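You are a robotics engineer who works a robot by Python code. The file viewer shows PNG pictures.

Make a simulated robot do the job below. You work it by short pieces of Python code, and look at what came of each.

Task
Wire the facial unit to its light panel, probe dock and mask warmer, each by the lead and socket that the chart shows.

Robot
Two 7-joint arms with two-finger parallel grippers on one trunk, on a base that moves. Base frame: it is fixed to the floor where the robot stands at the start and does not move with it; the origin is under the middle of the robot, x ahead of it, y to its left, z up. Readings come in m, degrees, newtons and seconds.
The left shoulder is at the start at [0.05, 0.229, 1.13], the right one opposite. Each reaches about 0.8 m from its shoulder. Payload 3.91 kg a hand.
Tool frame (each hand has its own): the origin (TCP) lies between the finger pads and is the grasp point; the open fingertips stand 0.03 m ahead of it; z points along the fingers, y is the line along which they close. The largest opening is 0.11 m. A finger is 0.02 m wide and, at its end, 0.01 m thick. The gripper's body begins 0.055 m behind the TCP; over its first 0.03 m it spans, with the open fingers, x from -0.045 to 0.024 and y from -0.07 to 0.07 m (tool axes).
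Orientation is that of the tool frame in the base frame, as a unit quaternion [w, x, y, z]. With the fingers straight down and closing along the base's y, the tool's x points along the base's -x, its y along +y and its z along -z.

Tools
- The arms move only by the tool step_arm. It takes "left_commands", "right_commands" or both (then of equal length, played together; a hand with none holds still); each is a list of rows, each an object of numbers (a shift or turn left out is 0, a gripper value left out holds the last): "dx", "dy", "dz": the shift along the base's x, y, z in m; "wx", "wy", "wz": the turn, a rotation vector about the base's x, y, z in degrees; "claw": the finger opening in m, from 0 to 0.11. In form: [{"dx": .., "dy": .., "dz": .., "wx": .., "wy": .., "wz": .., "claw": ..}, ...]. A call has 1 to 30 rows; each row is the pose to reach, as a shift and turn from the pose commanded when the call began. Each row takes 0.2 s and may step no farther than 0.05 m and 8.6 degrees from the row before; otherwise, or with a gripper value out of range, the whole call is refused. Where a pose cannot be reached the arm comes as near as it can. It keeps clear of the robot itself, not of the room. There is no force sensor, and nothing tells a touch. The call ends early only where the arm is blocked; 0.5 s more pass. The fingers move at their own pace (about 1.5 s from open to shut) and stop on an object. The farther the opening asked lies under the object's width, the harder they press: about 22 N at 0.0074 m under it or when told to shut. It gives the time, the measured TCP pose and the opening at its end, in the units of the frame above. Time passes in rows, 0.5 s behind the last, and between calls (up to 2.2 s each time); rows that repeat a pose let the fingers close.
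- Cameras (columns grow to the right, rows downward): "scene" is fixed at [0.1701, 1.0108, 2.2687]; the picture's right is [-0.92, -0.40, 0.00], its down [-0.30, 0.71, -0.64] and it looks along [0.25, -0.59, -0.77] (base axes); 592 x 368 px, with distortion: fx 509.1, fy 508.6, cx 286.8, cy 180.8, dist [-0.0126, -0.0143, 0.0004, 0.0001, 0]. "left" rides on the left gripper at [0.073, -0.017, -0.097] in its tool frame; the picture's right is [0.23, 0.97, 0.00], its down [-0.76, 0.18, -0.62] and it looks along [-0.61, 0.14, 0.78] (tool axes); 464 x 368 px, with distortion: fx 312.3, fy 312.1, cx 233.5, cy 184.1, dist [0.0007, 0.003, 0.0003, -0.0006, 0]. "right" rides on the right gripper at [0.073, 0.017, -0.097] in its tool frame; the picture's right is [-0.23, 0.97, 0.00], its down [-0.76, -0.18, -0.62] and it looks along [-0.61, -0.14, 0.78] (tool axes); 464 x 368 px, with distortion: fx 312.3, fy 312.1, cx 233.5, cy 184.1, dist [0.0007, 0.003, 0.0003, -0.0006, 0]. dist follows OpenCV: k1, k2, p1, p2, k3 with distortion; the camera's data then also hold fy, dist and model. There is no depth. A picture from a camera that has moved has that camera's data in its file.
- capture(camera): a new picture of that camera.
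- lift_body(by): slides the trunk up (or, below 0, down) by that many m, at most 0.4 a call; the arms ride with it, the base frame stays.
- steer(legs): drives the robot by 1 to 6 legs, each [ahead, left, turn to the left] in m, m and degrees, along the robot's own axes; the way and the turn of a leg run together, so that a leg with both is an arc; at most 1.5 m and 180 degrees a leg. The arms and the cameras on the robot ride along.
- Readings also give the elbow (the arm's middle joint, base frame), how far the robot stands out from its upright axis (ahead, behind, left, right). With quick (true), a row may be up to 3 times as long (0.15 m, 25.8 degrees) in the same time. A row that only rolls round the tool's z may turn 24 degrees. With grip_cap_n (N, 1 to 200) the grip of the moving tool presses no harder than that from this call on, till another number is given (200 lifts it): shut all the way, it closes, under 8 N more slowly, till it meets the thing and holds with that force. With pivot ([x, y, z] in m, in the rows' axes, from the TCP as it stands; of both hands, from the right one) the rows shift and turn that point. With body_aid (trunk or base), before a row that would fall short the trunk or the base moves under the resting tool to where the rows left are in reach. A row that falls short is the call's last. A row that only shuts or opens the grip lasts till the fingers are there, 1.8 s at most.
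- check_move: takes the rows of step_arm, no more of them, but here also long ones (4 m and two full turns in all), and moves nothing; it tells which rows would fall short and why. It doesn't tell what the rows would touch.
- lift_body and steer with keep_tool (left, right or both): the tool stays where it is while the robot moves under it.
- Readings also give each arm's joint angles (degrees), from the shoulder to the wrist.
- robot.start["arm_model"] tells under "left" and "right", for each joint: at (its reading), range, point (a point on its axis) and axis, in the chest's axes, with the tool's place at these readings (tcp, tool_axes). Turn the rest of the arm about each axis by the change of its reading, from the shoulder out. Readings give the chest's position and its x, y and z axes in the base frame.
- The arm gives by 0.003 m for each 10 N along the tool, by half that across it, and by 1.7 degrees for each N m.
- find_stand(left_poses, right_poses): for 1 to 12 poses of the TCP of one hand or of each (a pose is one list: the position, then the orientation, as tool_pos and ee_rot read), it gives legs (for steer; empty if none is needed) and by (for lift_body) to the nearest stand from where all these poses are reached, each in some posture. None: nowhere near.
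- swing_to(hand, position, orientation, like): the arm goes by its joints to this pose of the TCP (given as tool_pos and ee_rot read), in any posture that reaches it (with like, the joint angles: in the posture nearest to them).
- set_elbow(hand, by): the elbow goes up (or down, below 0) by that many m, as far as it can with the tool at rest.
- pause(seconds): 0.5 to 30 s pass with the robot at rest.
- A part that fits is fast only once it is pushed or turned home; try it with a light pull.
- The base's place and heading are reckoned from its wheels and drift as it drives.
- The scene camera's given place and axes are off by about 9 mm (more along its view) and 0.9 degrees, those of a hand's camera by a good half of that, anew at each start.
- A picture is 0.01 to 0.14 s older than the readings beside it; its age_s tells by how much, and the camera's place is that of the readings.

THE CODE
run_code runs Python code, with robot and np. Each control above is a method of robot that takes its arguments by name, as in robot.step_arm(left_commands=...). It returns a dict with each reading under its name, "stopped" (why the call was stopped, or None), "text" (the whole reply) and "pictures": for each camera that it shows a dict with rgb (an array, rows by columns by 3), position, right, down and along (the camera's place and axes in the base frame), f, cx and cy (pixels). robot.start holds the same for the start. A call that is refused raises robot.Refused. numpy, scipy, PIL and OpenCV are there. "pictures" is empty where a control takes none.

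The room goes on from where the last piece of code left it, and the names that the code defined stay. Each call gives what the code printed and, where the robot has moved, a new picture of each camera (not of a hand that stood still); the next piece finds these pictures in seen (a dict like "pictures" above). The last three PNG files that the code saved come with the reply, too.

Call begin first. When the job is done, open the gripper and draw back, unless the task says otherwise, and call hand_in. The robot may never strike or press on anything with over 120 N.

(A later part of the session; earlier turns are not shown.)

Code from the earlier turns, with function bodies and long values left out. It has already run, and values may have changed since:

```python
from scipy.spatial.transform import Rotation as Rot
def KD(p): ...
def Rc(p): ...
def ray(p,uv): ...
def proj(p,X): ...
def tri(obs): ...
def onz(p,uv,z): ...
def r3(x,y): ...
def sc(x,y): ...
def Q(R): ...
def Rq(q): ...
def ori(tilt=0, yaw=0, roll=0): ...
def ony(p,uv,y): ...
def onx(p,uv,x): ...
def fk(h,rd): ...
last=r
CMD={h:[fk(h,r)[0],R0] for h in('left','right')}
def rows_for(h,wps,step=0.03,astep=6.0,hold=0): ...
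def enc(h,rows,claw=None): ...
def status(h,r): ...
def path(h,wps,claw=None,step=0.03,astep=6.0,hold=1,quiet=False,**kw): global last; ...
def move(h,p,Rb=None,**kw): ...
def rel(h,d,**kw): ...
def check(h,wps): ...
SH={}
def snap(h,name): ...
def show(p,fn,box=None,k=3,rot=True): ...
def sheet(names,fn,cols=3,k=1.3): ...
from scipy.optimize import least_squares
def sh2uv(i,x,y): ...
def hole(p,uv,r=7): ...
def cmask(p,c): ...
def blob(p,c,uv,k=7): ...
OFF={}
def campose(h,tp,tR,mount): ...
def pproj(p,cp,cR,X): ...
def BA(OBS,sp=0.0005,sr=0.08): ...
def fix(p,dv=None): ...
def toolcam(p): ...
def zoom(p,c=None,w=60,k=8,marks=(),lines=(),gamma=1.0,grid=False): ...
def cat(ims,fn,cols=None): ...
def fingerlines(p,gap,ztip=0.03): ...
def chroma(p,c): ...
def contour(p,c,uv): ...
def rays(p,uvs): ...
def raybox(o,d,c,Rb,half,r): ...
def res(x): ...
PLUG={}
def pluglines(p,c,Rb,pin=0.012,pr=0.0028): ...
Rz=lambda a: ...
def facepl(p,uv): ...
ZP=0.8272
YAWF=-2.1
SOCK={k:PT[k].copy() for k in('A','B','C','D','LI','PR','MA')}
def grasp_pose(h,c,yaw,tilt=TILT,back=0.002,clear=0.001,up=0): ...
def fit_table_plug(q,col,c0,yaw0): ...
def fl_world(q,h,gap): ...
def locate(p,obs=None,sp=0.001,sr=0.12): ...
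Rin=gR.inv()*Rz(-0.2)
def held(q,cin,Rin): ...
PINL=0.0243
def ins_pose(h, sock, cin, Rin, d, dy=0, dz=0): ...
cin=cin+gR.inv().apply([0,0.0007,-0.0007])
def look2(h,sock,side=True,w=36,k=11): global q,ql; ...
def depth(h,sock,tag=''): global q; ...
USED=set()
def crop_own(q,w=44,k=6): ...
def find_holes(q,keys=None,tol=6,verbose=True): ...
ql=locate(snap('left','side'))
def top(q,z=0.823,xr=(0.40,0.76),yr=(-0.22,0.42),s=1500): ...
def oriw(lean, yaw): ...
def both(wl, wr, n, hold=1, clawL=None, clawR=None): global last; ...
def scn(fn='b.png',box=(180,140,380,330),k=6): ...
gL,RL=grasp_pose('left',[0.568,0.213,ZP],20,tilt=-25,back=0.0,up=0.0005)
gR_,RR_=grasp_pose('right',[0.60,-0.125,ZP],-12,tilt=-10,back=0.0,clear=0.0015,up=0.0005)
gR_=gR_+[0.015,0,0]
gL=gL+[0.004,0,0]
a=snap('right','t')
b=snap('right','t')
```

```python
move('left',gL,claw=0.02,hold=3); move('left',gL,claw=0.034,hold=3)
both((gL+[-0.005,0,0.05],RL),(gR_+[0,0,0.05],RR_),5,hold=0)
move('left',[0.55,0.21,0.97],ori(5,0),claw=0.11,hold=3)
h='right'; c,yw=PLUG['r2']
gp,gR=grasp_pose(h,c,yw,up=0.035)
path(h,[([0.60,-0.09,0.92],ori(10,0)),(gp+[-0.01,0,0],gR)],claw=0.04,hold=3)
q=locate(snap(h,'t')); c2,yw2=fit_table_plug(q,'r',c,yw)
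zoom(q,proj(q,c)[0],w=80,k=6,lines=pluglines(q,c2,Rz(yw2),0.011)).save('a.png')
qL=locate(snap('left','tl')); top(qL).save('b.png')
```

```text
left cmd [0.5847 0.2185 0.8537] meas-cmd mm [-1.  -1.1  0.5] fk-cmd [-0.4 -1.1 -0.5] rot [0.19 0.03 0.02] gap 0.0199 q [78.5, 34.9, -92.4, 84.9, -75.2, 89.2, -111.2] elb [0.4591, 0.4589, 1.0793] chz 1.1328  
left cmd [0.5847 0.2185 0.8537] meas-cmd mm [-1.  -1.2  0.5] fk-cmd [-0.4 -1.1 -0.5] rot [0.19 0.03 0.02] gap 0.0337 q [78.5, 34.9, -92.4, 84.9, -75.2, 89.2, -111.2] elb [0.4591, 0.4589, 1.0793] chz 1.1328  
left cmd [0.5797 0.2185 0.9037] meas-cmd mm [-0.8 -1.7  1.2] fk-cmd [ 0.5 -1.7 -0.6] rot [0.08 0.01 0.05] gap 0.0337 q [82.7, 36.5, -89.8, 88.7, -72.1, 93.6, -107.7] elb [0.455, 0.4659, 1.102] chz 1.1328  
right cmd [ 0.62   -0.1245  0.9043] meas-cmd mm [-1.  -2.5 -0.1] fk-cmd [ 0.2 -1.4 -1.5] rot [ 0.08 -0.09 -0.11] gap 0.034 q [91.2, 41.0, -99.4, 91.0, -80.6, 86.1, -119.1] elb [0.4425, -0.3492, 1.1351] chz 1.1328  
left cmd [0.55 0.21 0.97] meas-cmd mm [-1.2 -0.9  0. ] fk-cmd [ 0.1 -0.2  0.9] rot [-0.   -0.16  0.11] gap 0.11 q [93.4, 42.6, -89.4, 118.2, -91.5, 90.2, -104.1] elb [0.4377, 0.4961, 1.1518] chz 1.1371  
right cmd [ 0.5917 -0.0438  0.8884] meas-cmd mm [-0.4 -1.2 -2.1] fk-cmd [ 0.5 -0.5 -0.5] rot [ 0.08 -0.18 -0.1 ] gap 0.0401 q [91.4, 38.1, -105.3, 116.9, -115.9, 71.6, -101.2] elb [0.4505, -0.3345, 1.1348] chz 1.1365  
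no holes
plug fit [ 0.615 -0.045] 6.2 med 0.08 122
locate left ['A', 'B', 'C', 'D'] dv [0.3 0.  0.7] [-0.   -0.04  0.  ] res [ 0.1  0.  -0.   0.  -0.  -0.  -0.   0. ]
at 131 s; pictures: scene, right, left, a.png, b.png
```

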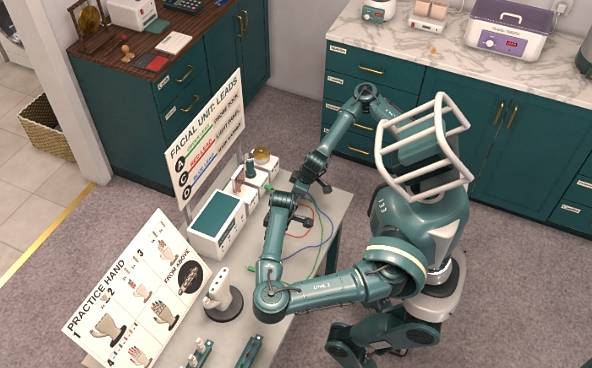

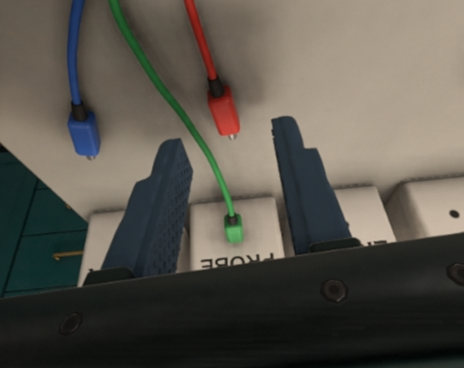

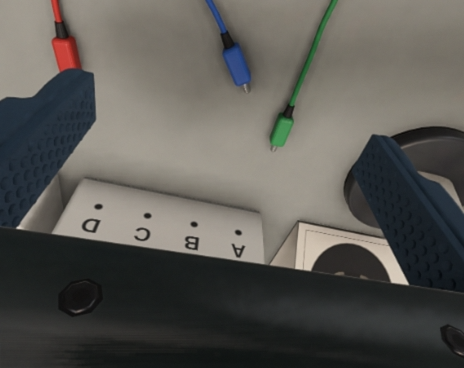

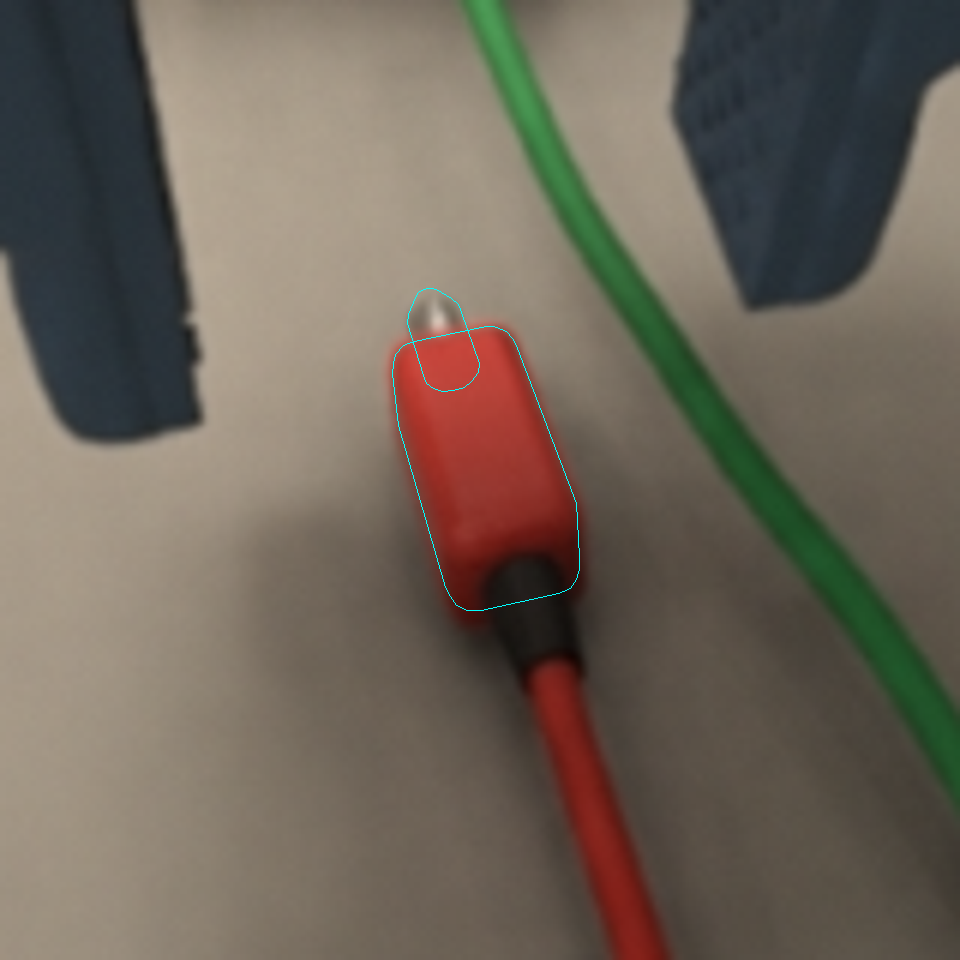

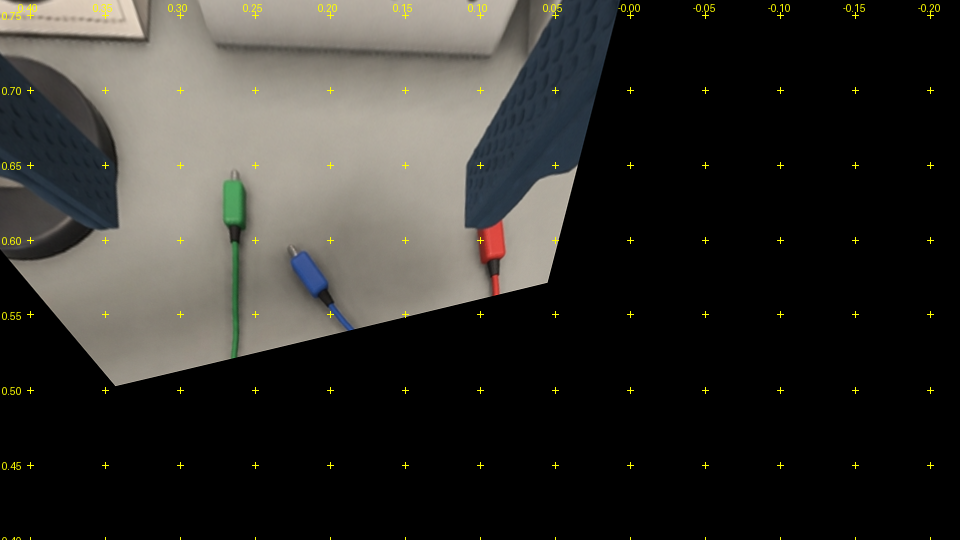

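```python
c=np.array([0.6145,-0.0445,ZP]); yw=6.2
gp,gR=grasp_pose(h,c,yw,back=0.003)
bk=Rz(yw).apply([-0.015,0.0006,0])
move(h,gp+bk+[0,0,0.03],gR,claw=0.02,hold=3)
path(h,[(gp+bk+[0,0,0.001],gR)],step=0.007,hold=1); a=snap(h,'t')
path(h,[(gp+[0,0.0005,0],gR)],step=0.005,hold=2)
q=fix(snap(h,'t'))
cat([zoom(a,(225,145),w=70,k=5,gamma=0.8),zoom(q,(225,145),w=70,k=5,gamma=0.8,lines=pluglines(q,c,Rz(yw),0.011))],'a.png')
c2,yw2=fit_table_plug(q,'r',c,yw)
```

```text
right cmd [ 0.5862 -0.0454  0.8835] meas-cmd mm [-1.3 -0.9 -0.6] fk-cmd [0.3 0.1 0.6] rot [ 0.08 -0.18 -0.02] gap 0.0198 q [90.9, 38.5, -105.6, 118.0, -116.9, 71.6, -100.3] elb [0.4525, -0.3383, 1.1318] chz 1.1365  
right cmd [ 0.5862 -0.0454  0.8545] meas-cmd mm [-1.6 -0.8 -0.5] fk-cmd [-0.8 -0.5  0.5] rot [ 0.08 -0.18 -0.02] gap 0.0198 q [87.6, 37.8, -107.5, 116.5, -121.0, 69.5, -99.2] elb [0.4563, -0.3335, 1.1204] chz 1.1365  
right cmd [ 0.6012 -0.0438  0.8535] meas-cmd mm [-0.6 -0.2 -0.6] fk-cmd [0.4 0.6 1.3] rot [ 0.07  0.04 -0.01] gap 0.0198 q [87.5, 36.6, -106.9, 112.9, -119.7, 68.5, -101.6] elb [0.4568, -0.3285, 1.1191] chz 1.1365  
plug fit [ 0.6128 -0.0454] 5.5 med 0.18 148
at 135 s; pictures: scene, right, a.png
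```

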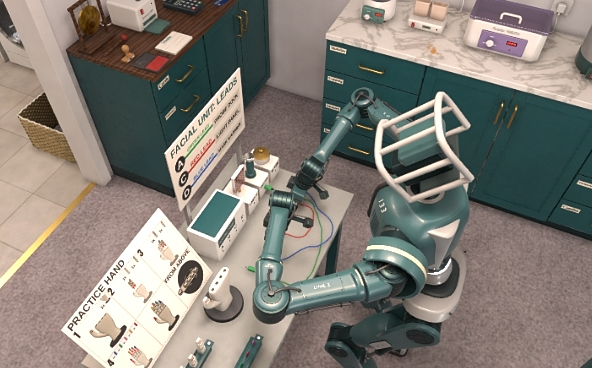

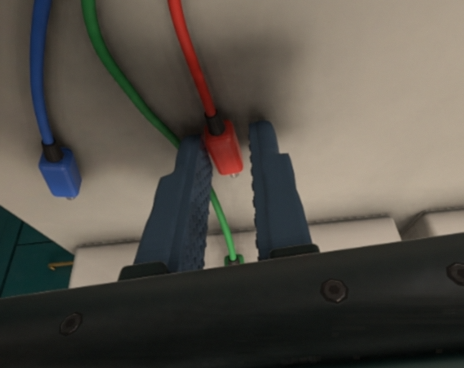

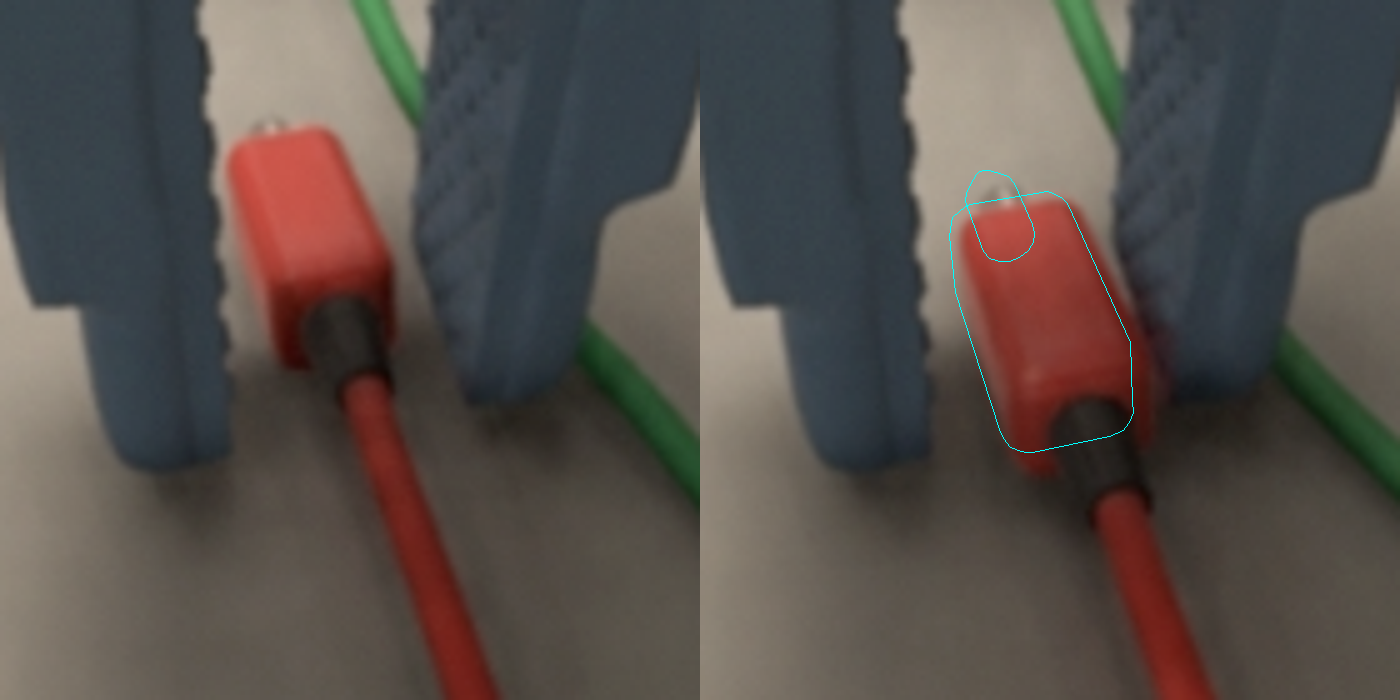

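```python
CIN_g2,RIN_g2=cin.copy(),Rin
gp2=gp+[-0.0005,-0.0004,-0.0008]
move(h,gp2,gR,hold=2)
q=fix(snap(h,'t')); c2,yw2=fit_table_plug(q,'r',c,yw)
move(h,gp2,gR,claw=0.0,hold=4)
cin=gR.inv().apply(c2-(gp2+OFF[h])); cin[1]=CIN_g2[1]; Rin=gR.inv()*Rz(yw); print(cin,CIN_g2)
rel(h,Rz(yw).apply([0,0.006,0.006]),step=0.004,hold=0,quiet=True)
rel(h,[0,0.015,0.026],step=0.01,hold=2)
q=locate(snap(h,'r2_up')); cw,Rw=held(q,cin,Rin)
qg=fix(SH['g2_up']); cg,Rg=held(qg,CIN_g2,RIN_g2)
cat([zoom(q,(228,147),w=44,k=9,lines=pluglines(q,cw,Rw,0.011),gamma=0.7),zoom(qg,(228,147),w=44,k=9,lines=pluglines(qg,cg,Rg,0.011),gamma=0.7)],'a.png')
check('left',[([0.60,0.17,0.93],ori(20,-40)),([0.625,0.15,0.90],ori(18,-62))])
```

```text
right cmd [ 0.6007 -0.0447  0.8527] meas-cmd mm [ 0.7 -0.4 -0.2] fk-cmd [ 0.4 -0.9  1.4] rot [ 0.1  -0.18 -0.13] gap 0.0198 q [87.5, 37.0, -107.1, 113.2, -120.0, 68.4, -101.6] elb [0.4562, -0.3299, 1.1183] chz 1.1365  
plug fit [ 0.6124 -0.0443] 6.0 med 0.16 145
right cmd [ 0.6007 -0.0447  0.8527] meas-cmd mm [ 0.7 -0.4 -0.2] fk-cmd [ 0.4 -1.   1.4] rot [ 0.1  -0.18 -0.13] gap 0.0121 q [87.5, 37.0, -107.1, 113.2, -120.0, 68.4, -101.6] elb [0.4562, -0.3299, 1.1183] chz 1.1365  
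[-0.0023  0.0007  0.0279] [-0.0019  0.0007  0.0294]
right cmd [ 0.6    -0.0238  0.8847] meas-cmd mm [-1.1 -1.7 -0.2] fk-cmd [ 0.1 -1.4  1.1] rot [ 0.1  -0.18 -0.13] gap 0.0121 q [90.4, 34.2, -104.3, 113.7, -115.8, 72.2, -100.6] elb [0.4658, -0.3166, 1.1293] chz 1.1365  
locate right ['D', 'LI', 'MA'] dv [ 0.  -0.2 -0.1] [ 0.11 -0.   -0.06] res [-0.   0.   0.   0.1 -0.  -0.1]
every row is in reach
at 139 s; pictures: scene, right, a.png
```

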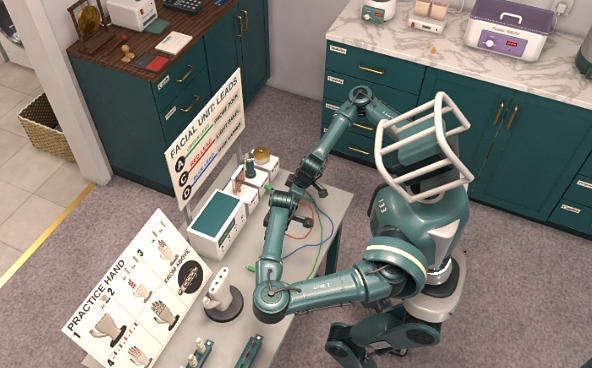

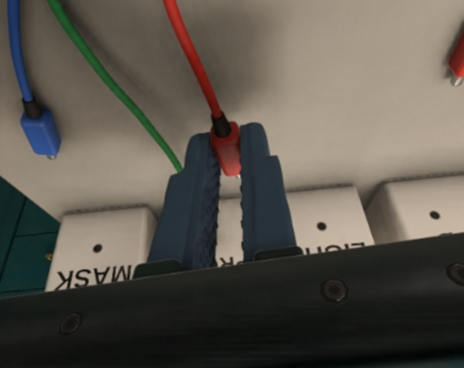

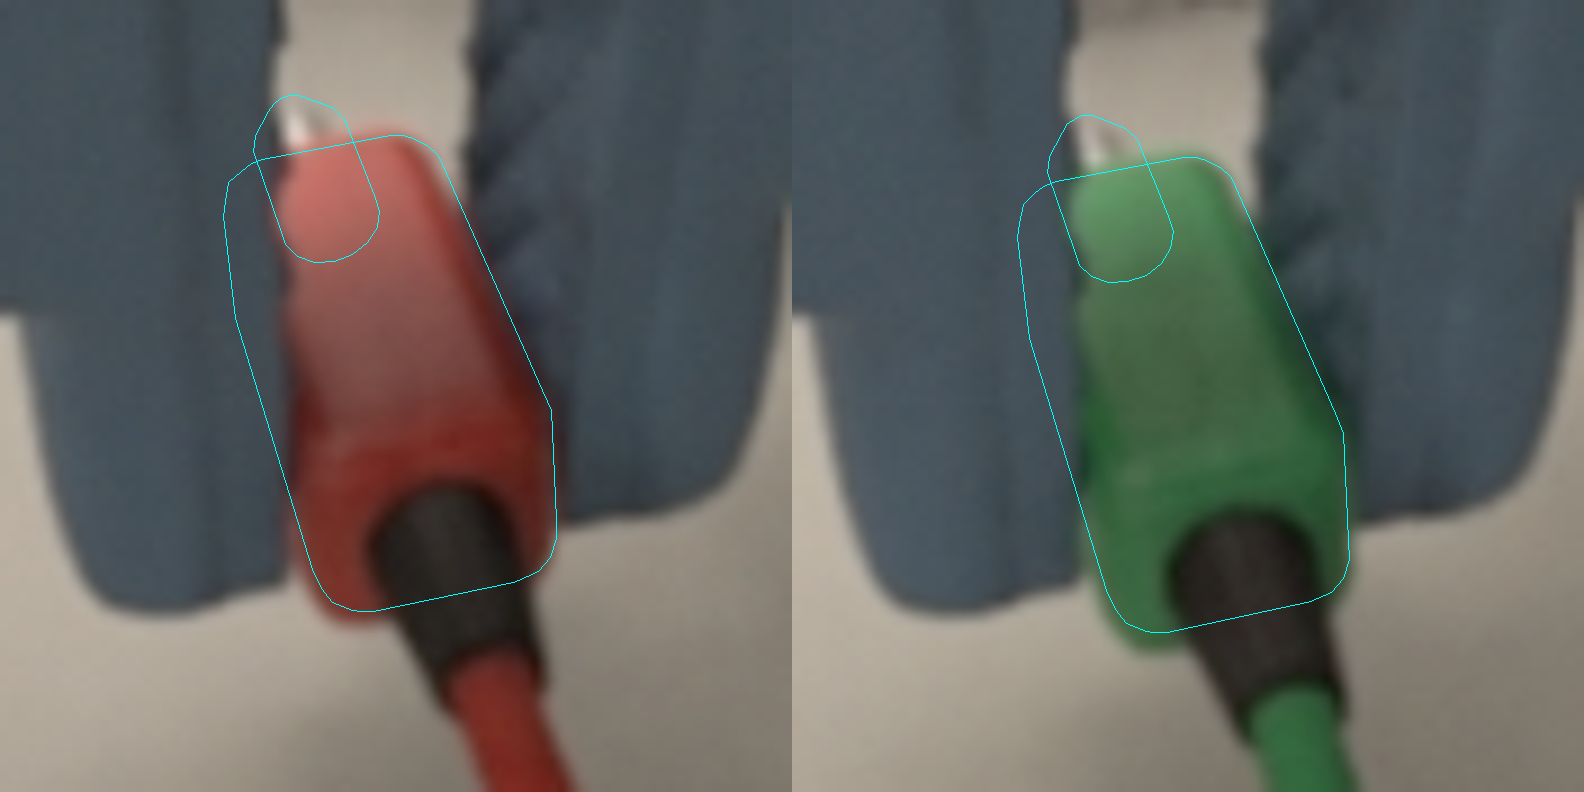

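```python
SOCK['PR'][2]=0.8565; SOCK['MA'][2]=0.8562
path('left',[([0.58,0.19,0.94],ori(20,-40)),([0.61,0.165,0.90],ori(25,-65))],hold=1)
DY,DZ=-0.0008,0.0
path(h,[ins_pose(h,'LI',cin,Rin,-0.04,DY,DZ),ins_pose(h,'LI',cin,Rin,-0.006,DY,DZ)],step=0.012,hold=3)
look2(h,'LI')
```

```text
left cmd [0.61  0.165 0.9  ] meas-cmd mm [-6.6  2.8  6. ] fk-cmd [-5.9  2.4  6.5] rot [0.52 0.45 4.12] gap 0.11 q [93.1, 43.1, -105.4, 110.7, -96.0, 52.7, -171.8] elb [0.4379, 0.5006, 1.1515] chz 1.1415  
right cmd [0.6769 0.0352 0.882 ] meas-cmd mm [-0.5  0.5 -0.8] fk-cmd [-1.6  0.7  0.2] rot [ 0.11 -0.28  0.14] gap 0.0121 q [87.6, 17.8, -101.5, 88.9, -112.4, 72.7, -101.4] elb [0.4978, -0.2342, 1.1244] chz 1.1415  
locate right ['D'] dv [-0.7  1.7  0.1] [0.01 0.   0.03] res [ 0. -0.]
model tip - socket (face frame) mm [-6.7  0.9  0.1]
no holes
at 145 s; pictures: scene, right, left, a.png, b.png
```

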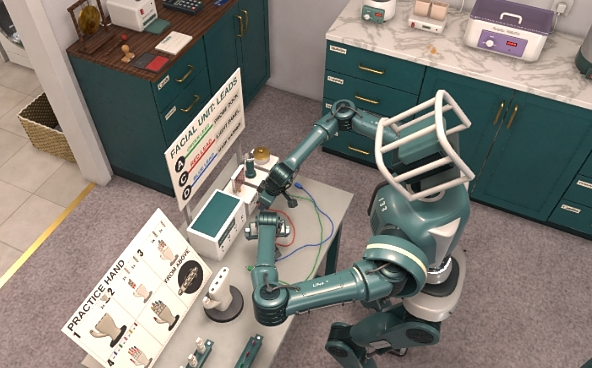

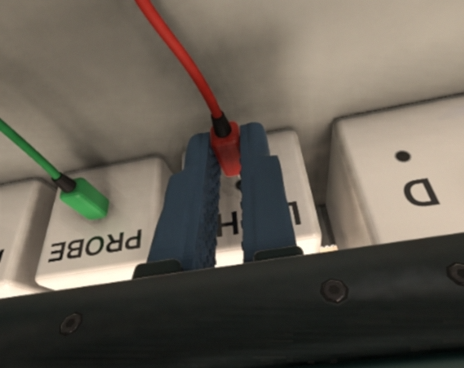

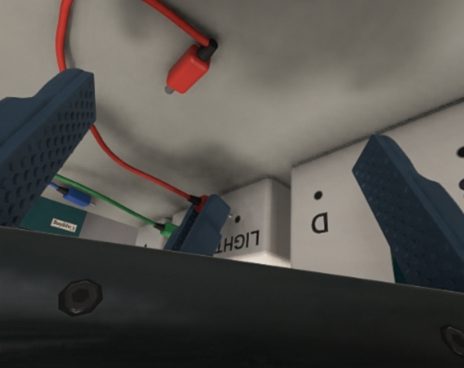

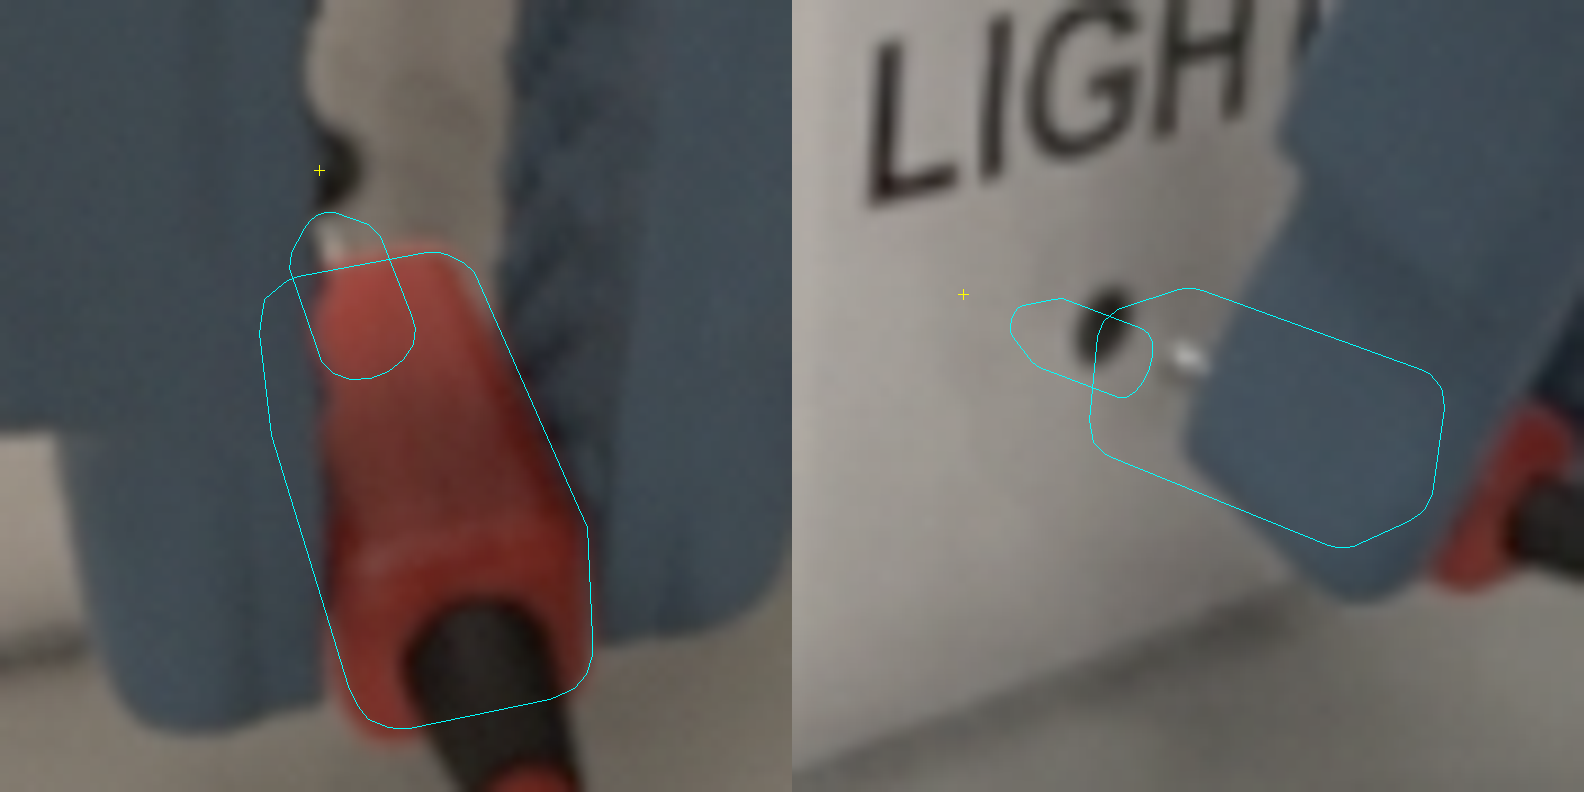

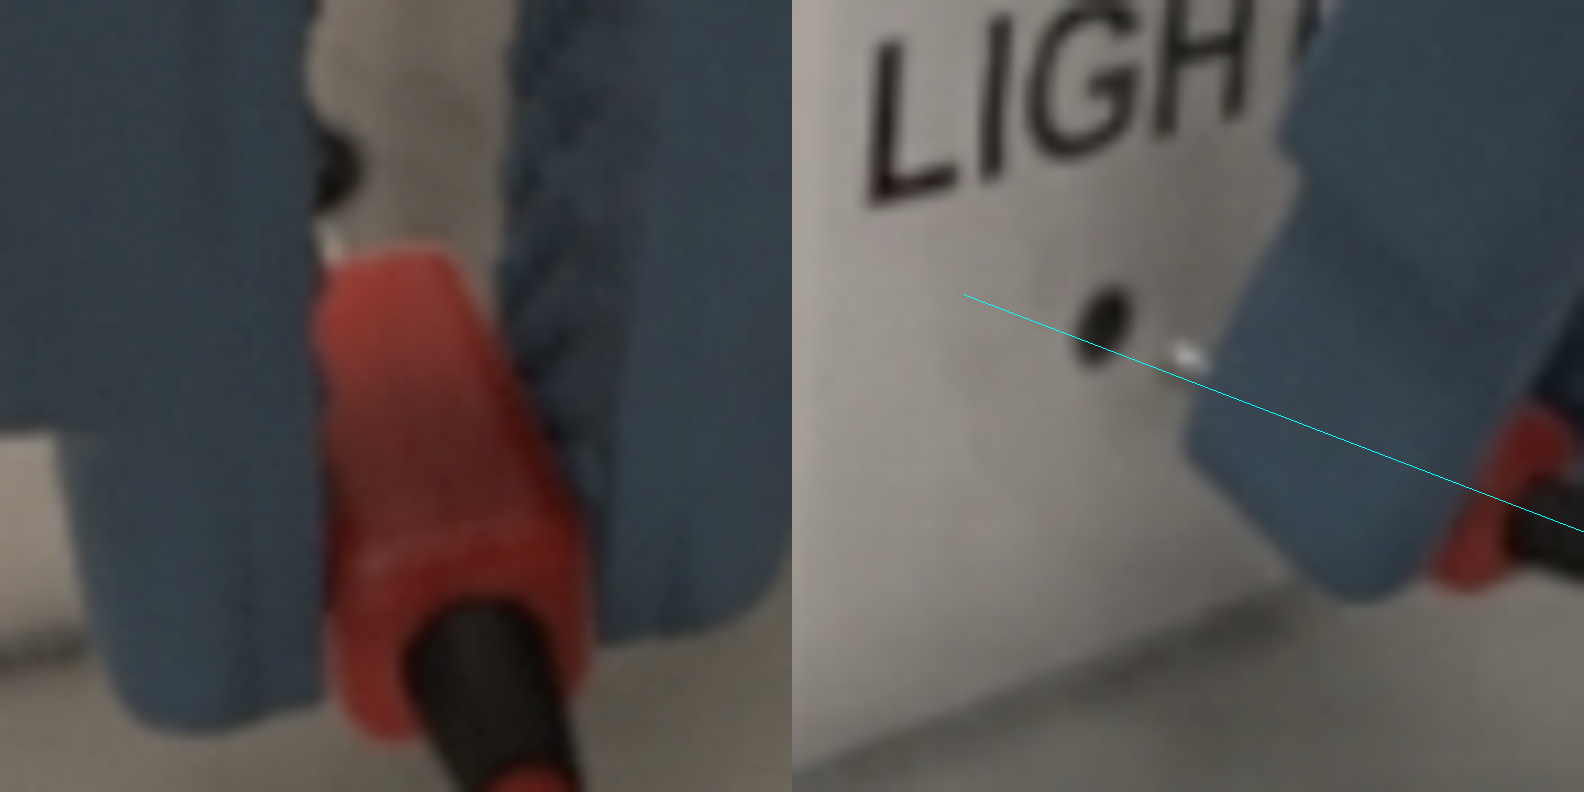

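```python
move('left',[0.605,0.165,0.905],ori(25,-57),hold=3)
```

```text
left cmd [0.605 0.165 0.905] meas-cmd mm [-6.4  3.4  5.7] fk-cmd [-5.   3.2  6. ] rot [0.5  0.49 3.9 ] gap 0.11 q [93.8, 43.4, -105.5, 113.7, -101.2, 54.0, -159.1] elb [0.4346, 0.4987, 1.1534] chz 1.1415
at 146 s; pictures: scene, left
```

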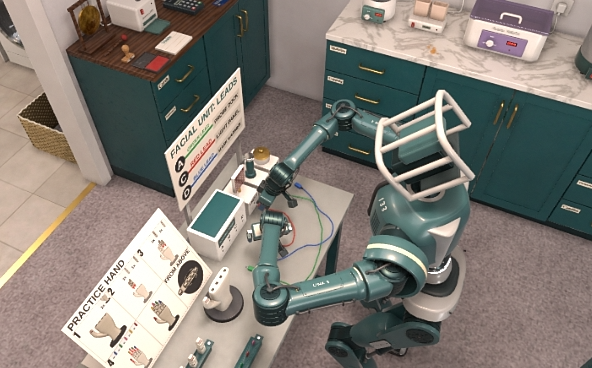

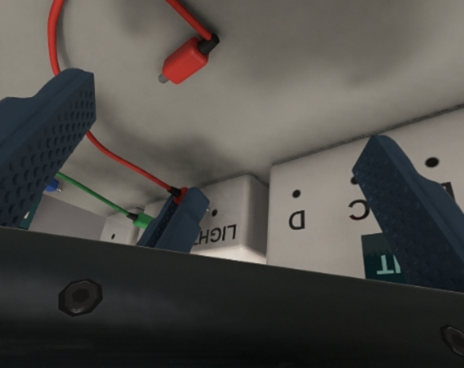

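```python
def resync(h,n=4,amp=0.004):
    # average several noisy readings to recover the commanded pose
    p0,Ra=CMD[h][0].copy(),CMD[h][1]; dp=[];dr=[]
    for i in range(n):
        r=move(h,p0+np.array([0,0,amp*((i+1)%2)]),Ra,hold=2,quiet=True)
        dp.append(np.array(r[h+'_tool_pos'])-CMD[h][0]); dr.append((Rq(r[h+'_ee_rot'])*Ra.inv()).as_rotvec()); dr.append((fk(h,r)[1]*Ra.inv()).as_rotvec())
    d=np.mean(dp,0)-OFF[h]; w=np.mean(dr,0); print('resync',d*1e3,np.degrees(w))
    CMD[h]=[CMD[h][0]+d,Rot.from_rotvec(w)*Ra]
resync('left',6)
look2(h,'LI')
zoom(ql,None,k=3,gamma=0.8).save('c.png')
```

```text
resync [-4.8567  4.4267  5.8933] [0.4694 0.4645 3.8837]
locate right ['D'] dv [-0.6  1.6  0.1] [0.01 0.   0.03] res [ 0. -0.]
model tip - socket (face frame) mm [-6.7  0.8  0.1]
locate left ['B', 'D'] dv [1.  0.8 0.1] [ 0.09 -0.02 -0.01] res [ 0.   0.2  0.1 -0.2]
at 150 s; pictures: scene, a.png, b.png, c.png
```

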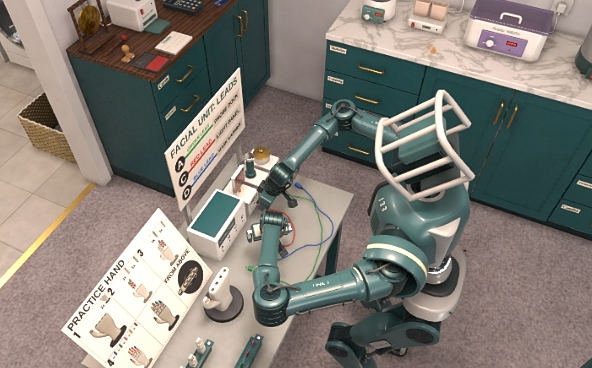

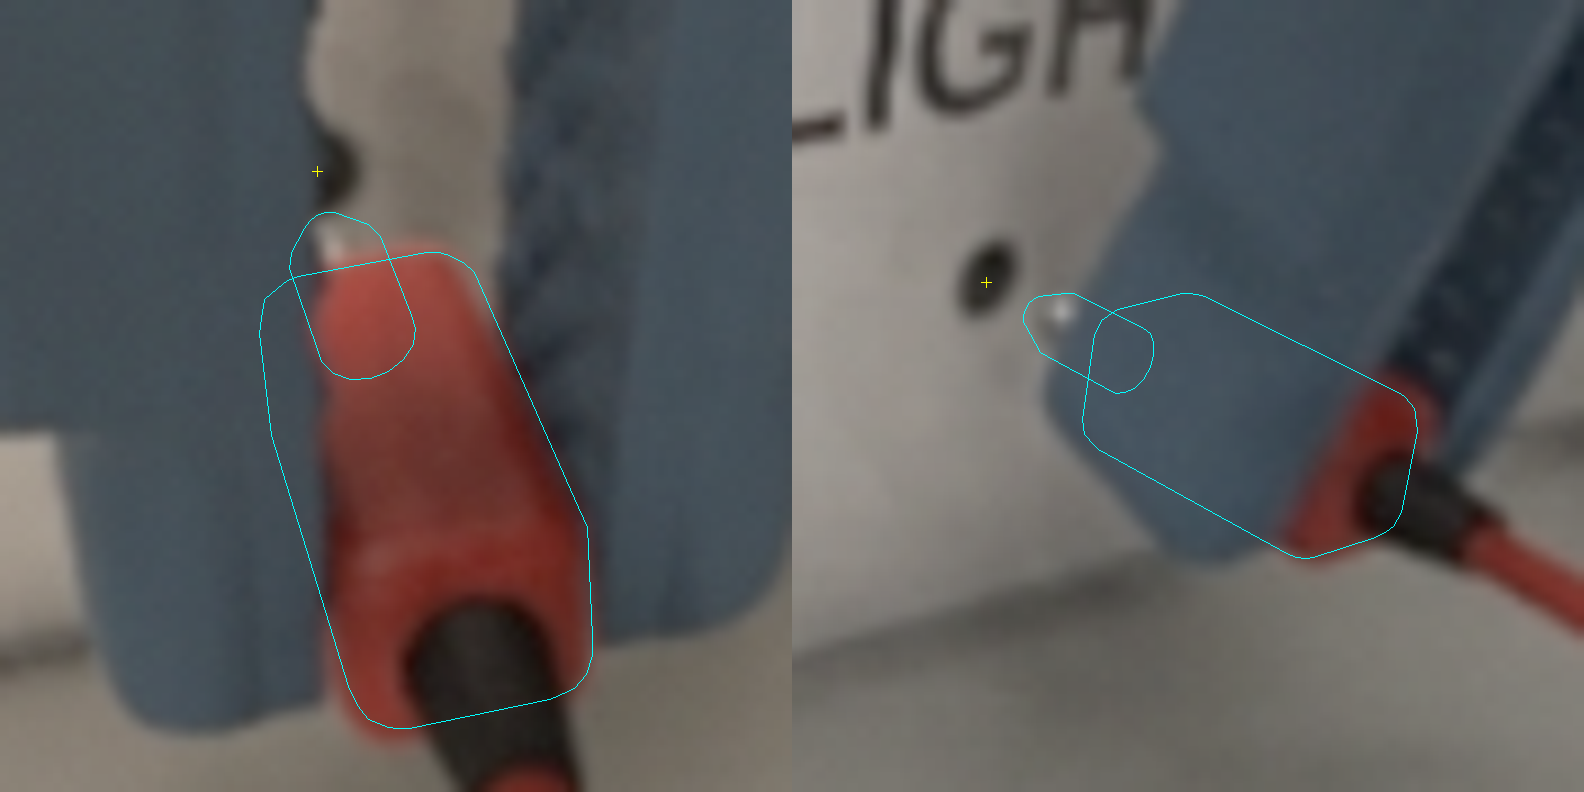

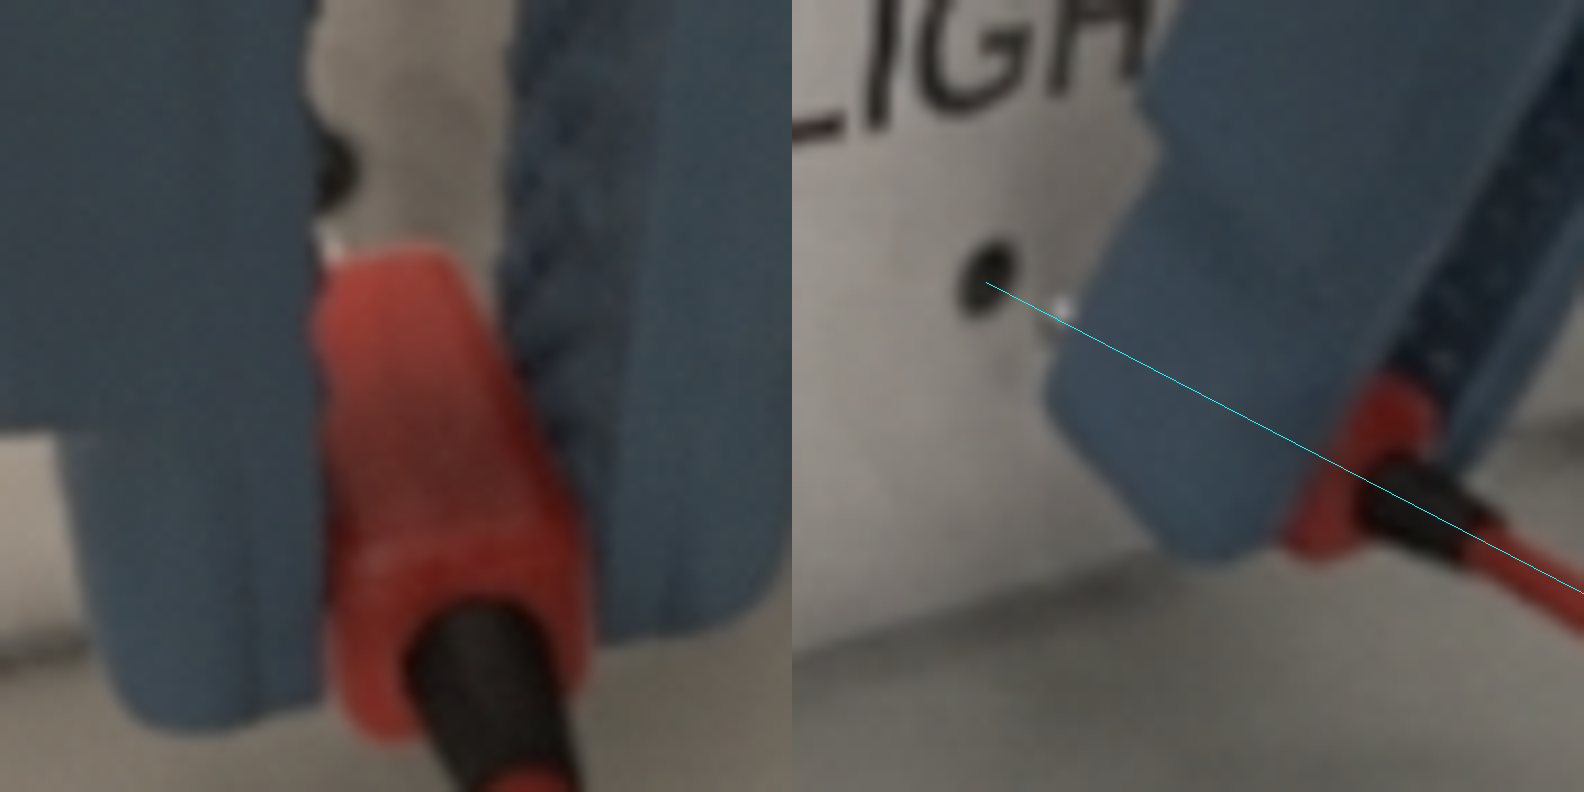

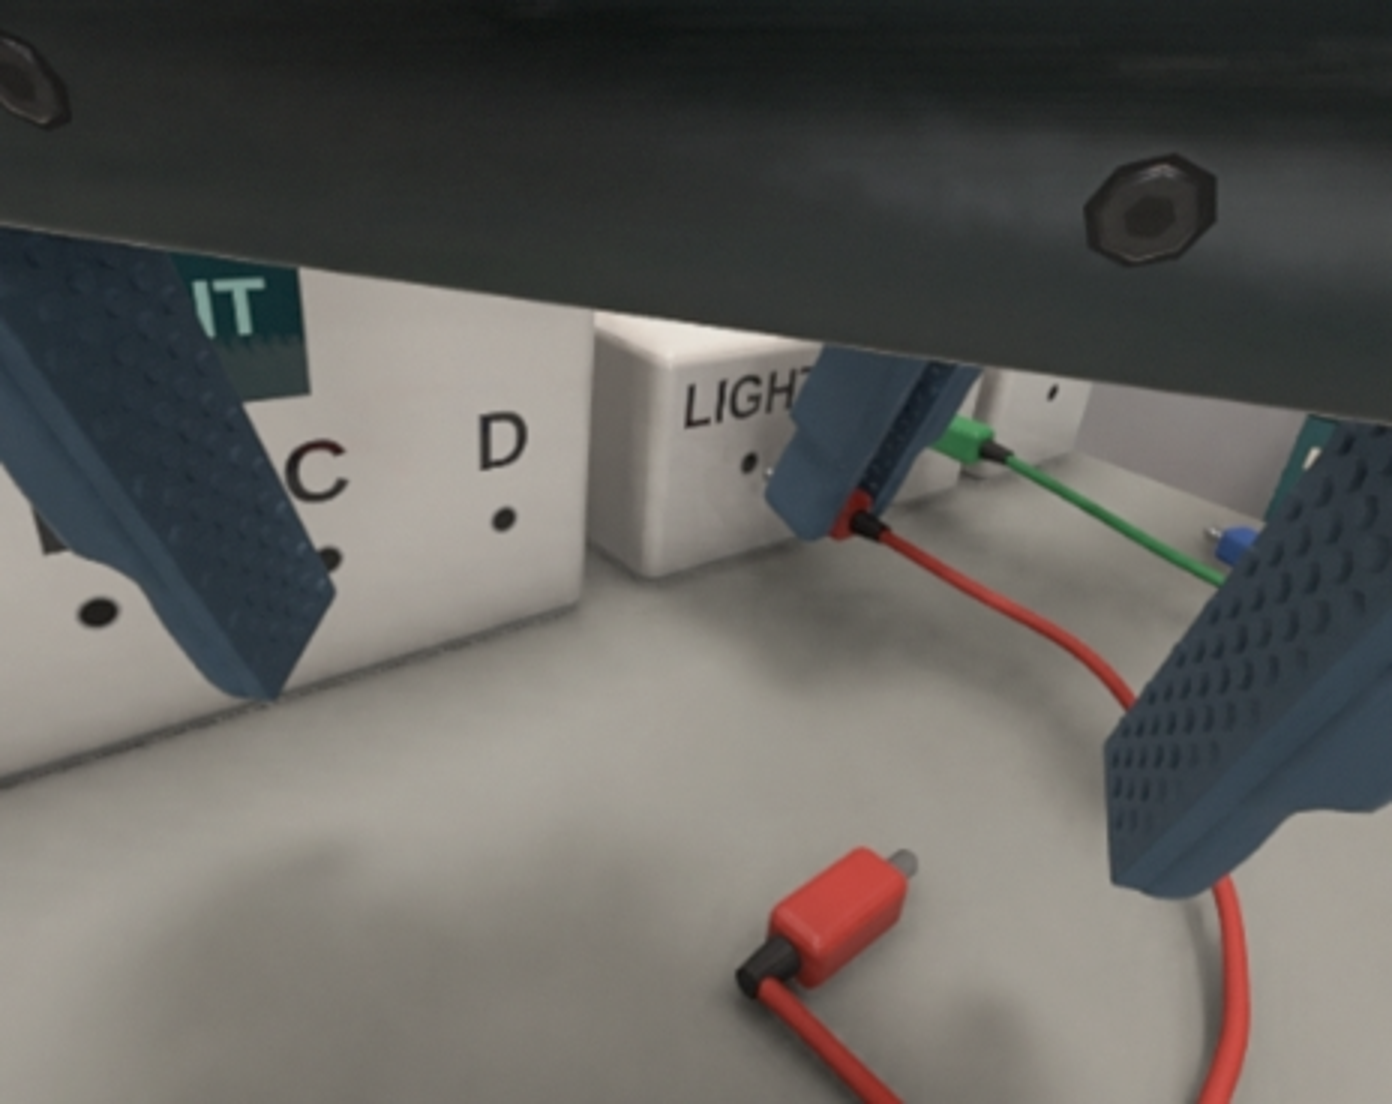

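```python
DY,DZ=-0.0014,0.0002
path(h,[ins_pose(h,'LI',cin,Rin,-0.003,DY,DZ),ins_pose(h,'LI',cin,Rin,0.004,DY,DZ)],step=0.0015,hold=2)
look2(h,'LI')
```

```text
right cmd [0.6869 0.0342 0.8822] meas-cmd mm [-0.9 -0.2 -0.5] fk-cmd [-2.1  0.3  0.3] rot [ 0.09 -0.17  0.25] gap 0.0121 q [87.5, 17.4, -101.3, 86.6, -111.8, 72.1, -103.3] elb [0.4989, -0.2291, 1.125] chz 1.1415  
locate right ['D'] dv [-0.9  1.6 -0.3] [0.   0.01 0.03] res [ 0. -0.]
model tip - socket (face frame) mm [ 3.   0.1 -0.2]
locate left ['B', 'D'] dv [1.  0.8 0.3] [ 0.09 -0.03 -0.01] res [ 0.   0.2  0.  -0.2]
at 152 s; pictures: scene, right, a.png, b.png
```

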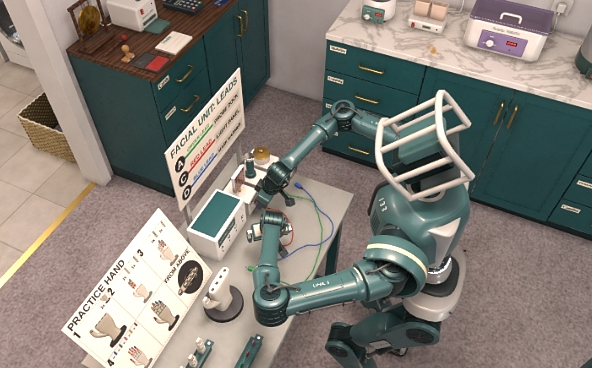

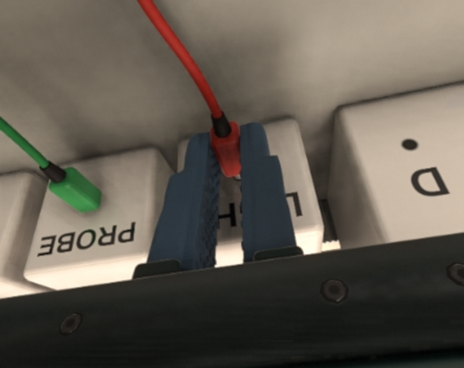

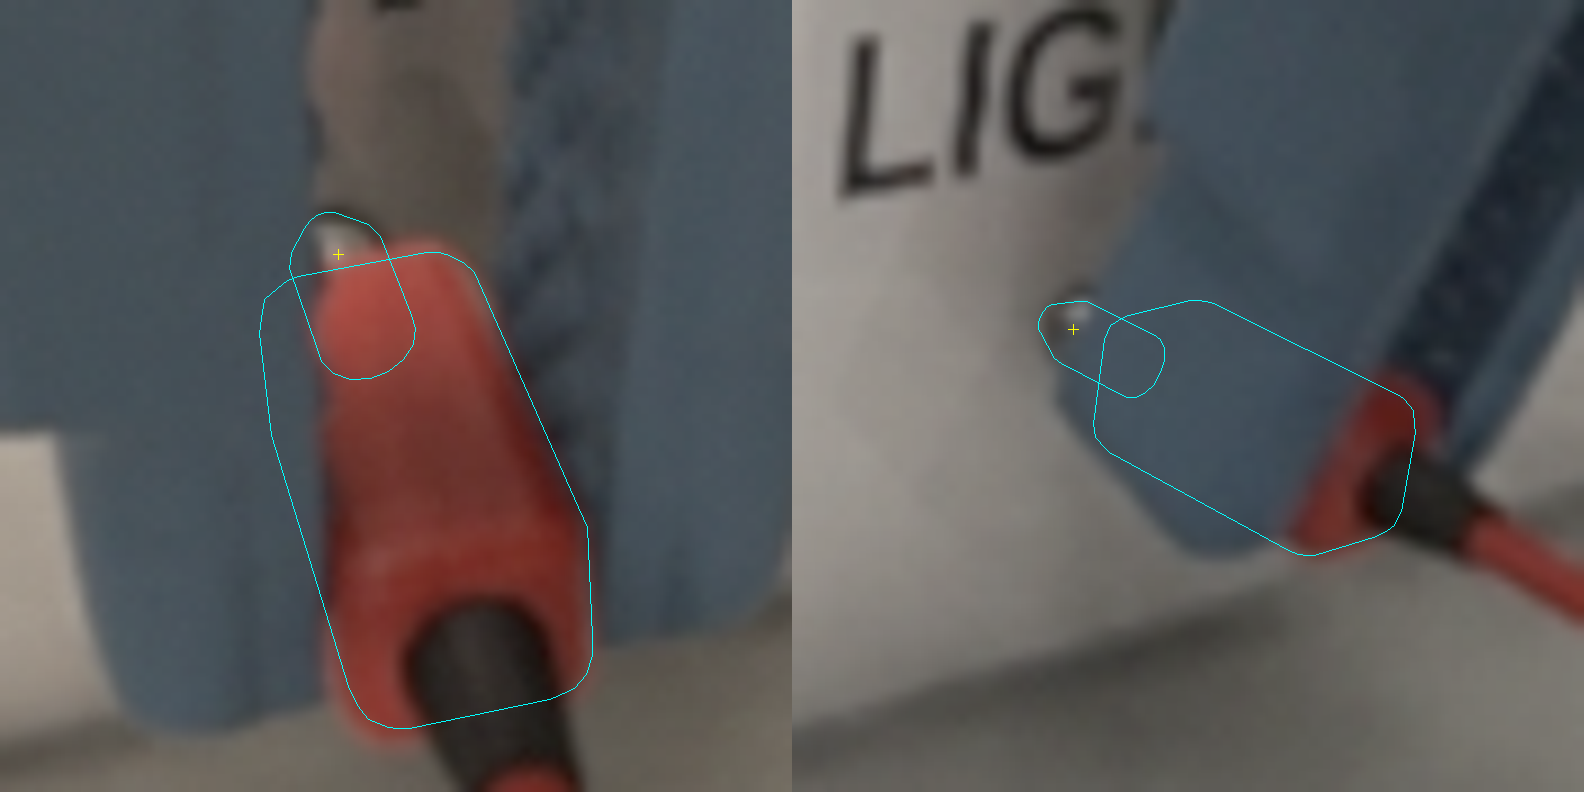

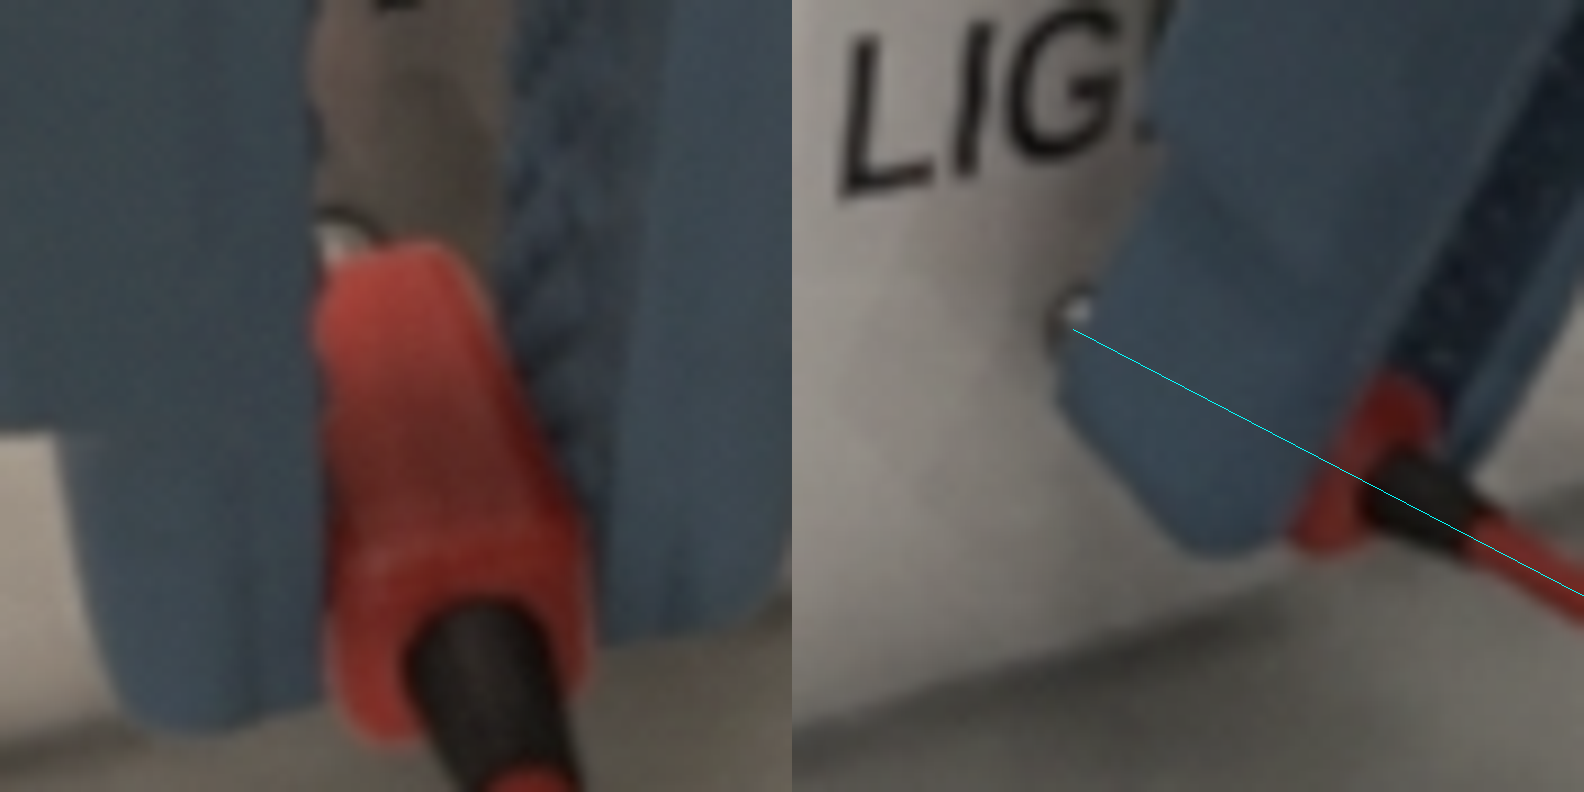

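```python
def start_push(h):
    global DV0
    p=SH['own']; DV0=np.concatenate([q['tp']-(p['cmd'][0]+OFF[h]),(q['tR']*p['cmd'][1].inv()).as_rotvec()])
def depth(h,sock,tag=''):
    global q
    p=snap(h,'own'); q0=fix(p,DV0+np.array([-0.003,0,0,0,0,0])); obs=find_holes(q0,[k for k in SOCK if k!=sock and k not in USED],tol=12)
    if not obs: print('no holes'); q=q0; return None
    X=np.array([SOCK[k] for k in obs]); U=np.array(list(obs.values()))
    f=lambda x: np.concatenate([(proj(fix(p,x),X)-U).ravel()/0.25,(x-DV0)[:3]/np.array([0.01,0.0004,0.0004]),(x-DV0)[3:]/np.radians(0.1)])
    s_=least_squares(f,DV0,x_scale=1e-3); q=fix(p,s_.x); cw,Rw=held(q,cin,Rin)
    e=Rz(YAWF).inv().apply(cw+Rw.apply([PINL,0,0])-SOCK[sock])
    print(tag,list(obs),'==> tip',np.round(e*1e3,1),'meas lag',round((last[h+'_tool_pos'][0]-CMD[h][0][0]-OFF[h][0])*1e3,1),'gap',last[h+'_finger_gap']); return e
def pushes(h,sock,ds):
    ims=[]
    for d in ds:
        move(h,*ins_pose(h,sock,cin,Rin,d,DY,DZ),step=0.0015,hold=2,quiet=True); depth(h,sock,d); ims.append(crop_own(q,k=4))
    cat(ims,'a.png')
start_push(h); pushes(h,'LI',(0.009,0.013,0.016,0.018,0.0195))
```

```text
0.009 ['D'] ==> tip [ 5.8  0.1 -0.1] meas lag -3.2 gap 0.0121
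0.013 ['D'] ==> tip [ 7.9  0.1 -0.1] meas lag -5.6 gap 0.0121
0.016 ['D'] ==> tip [11.9  0.1 -0.1] meas lag -4.7 gap 0.0121
0.018 ['D'] ==> tip [11.8  0.1 -0.1] meas lag -6.6 gap 0.0121
0.0195 ['D'] ==> tip [11.7  0.1 -0. ] meas lag -8.0 gap 0.0121
at 157 s; pictures: scene, right, a.png
```

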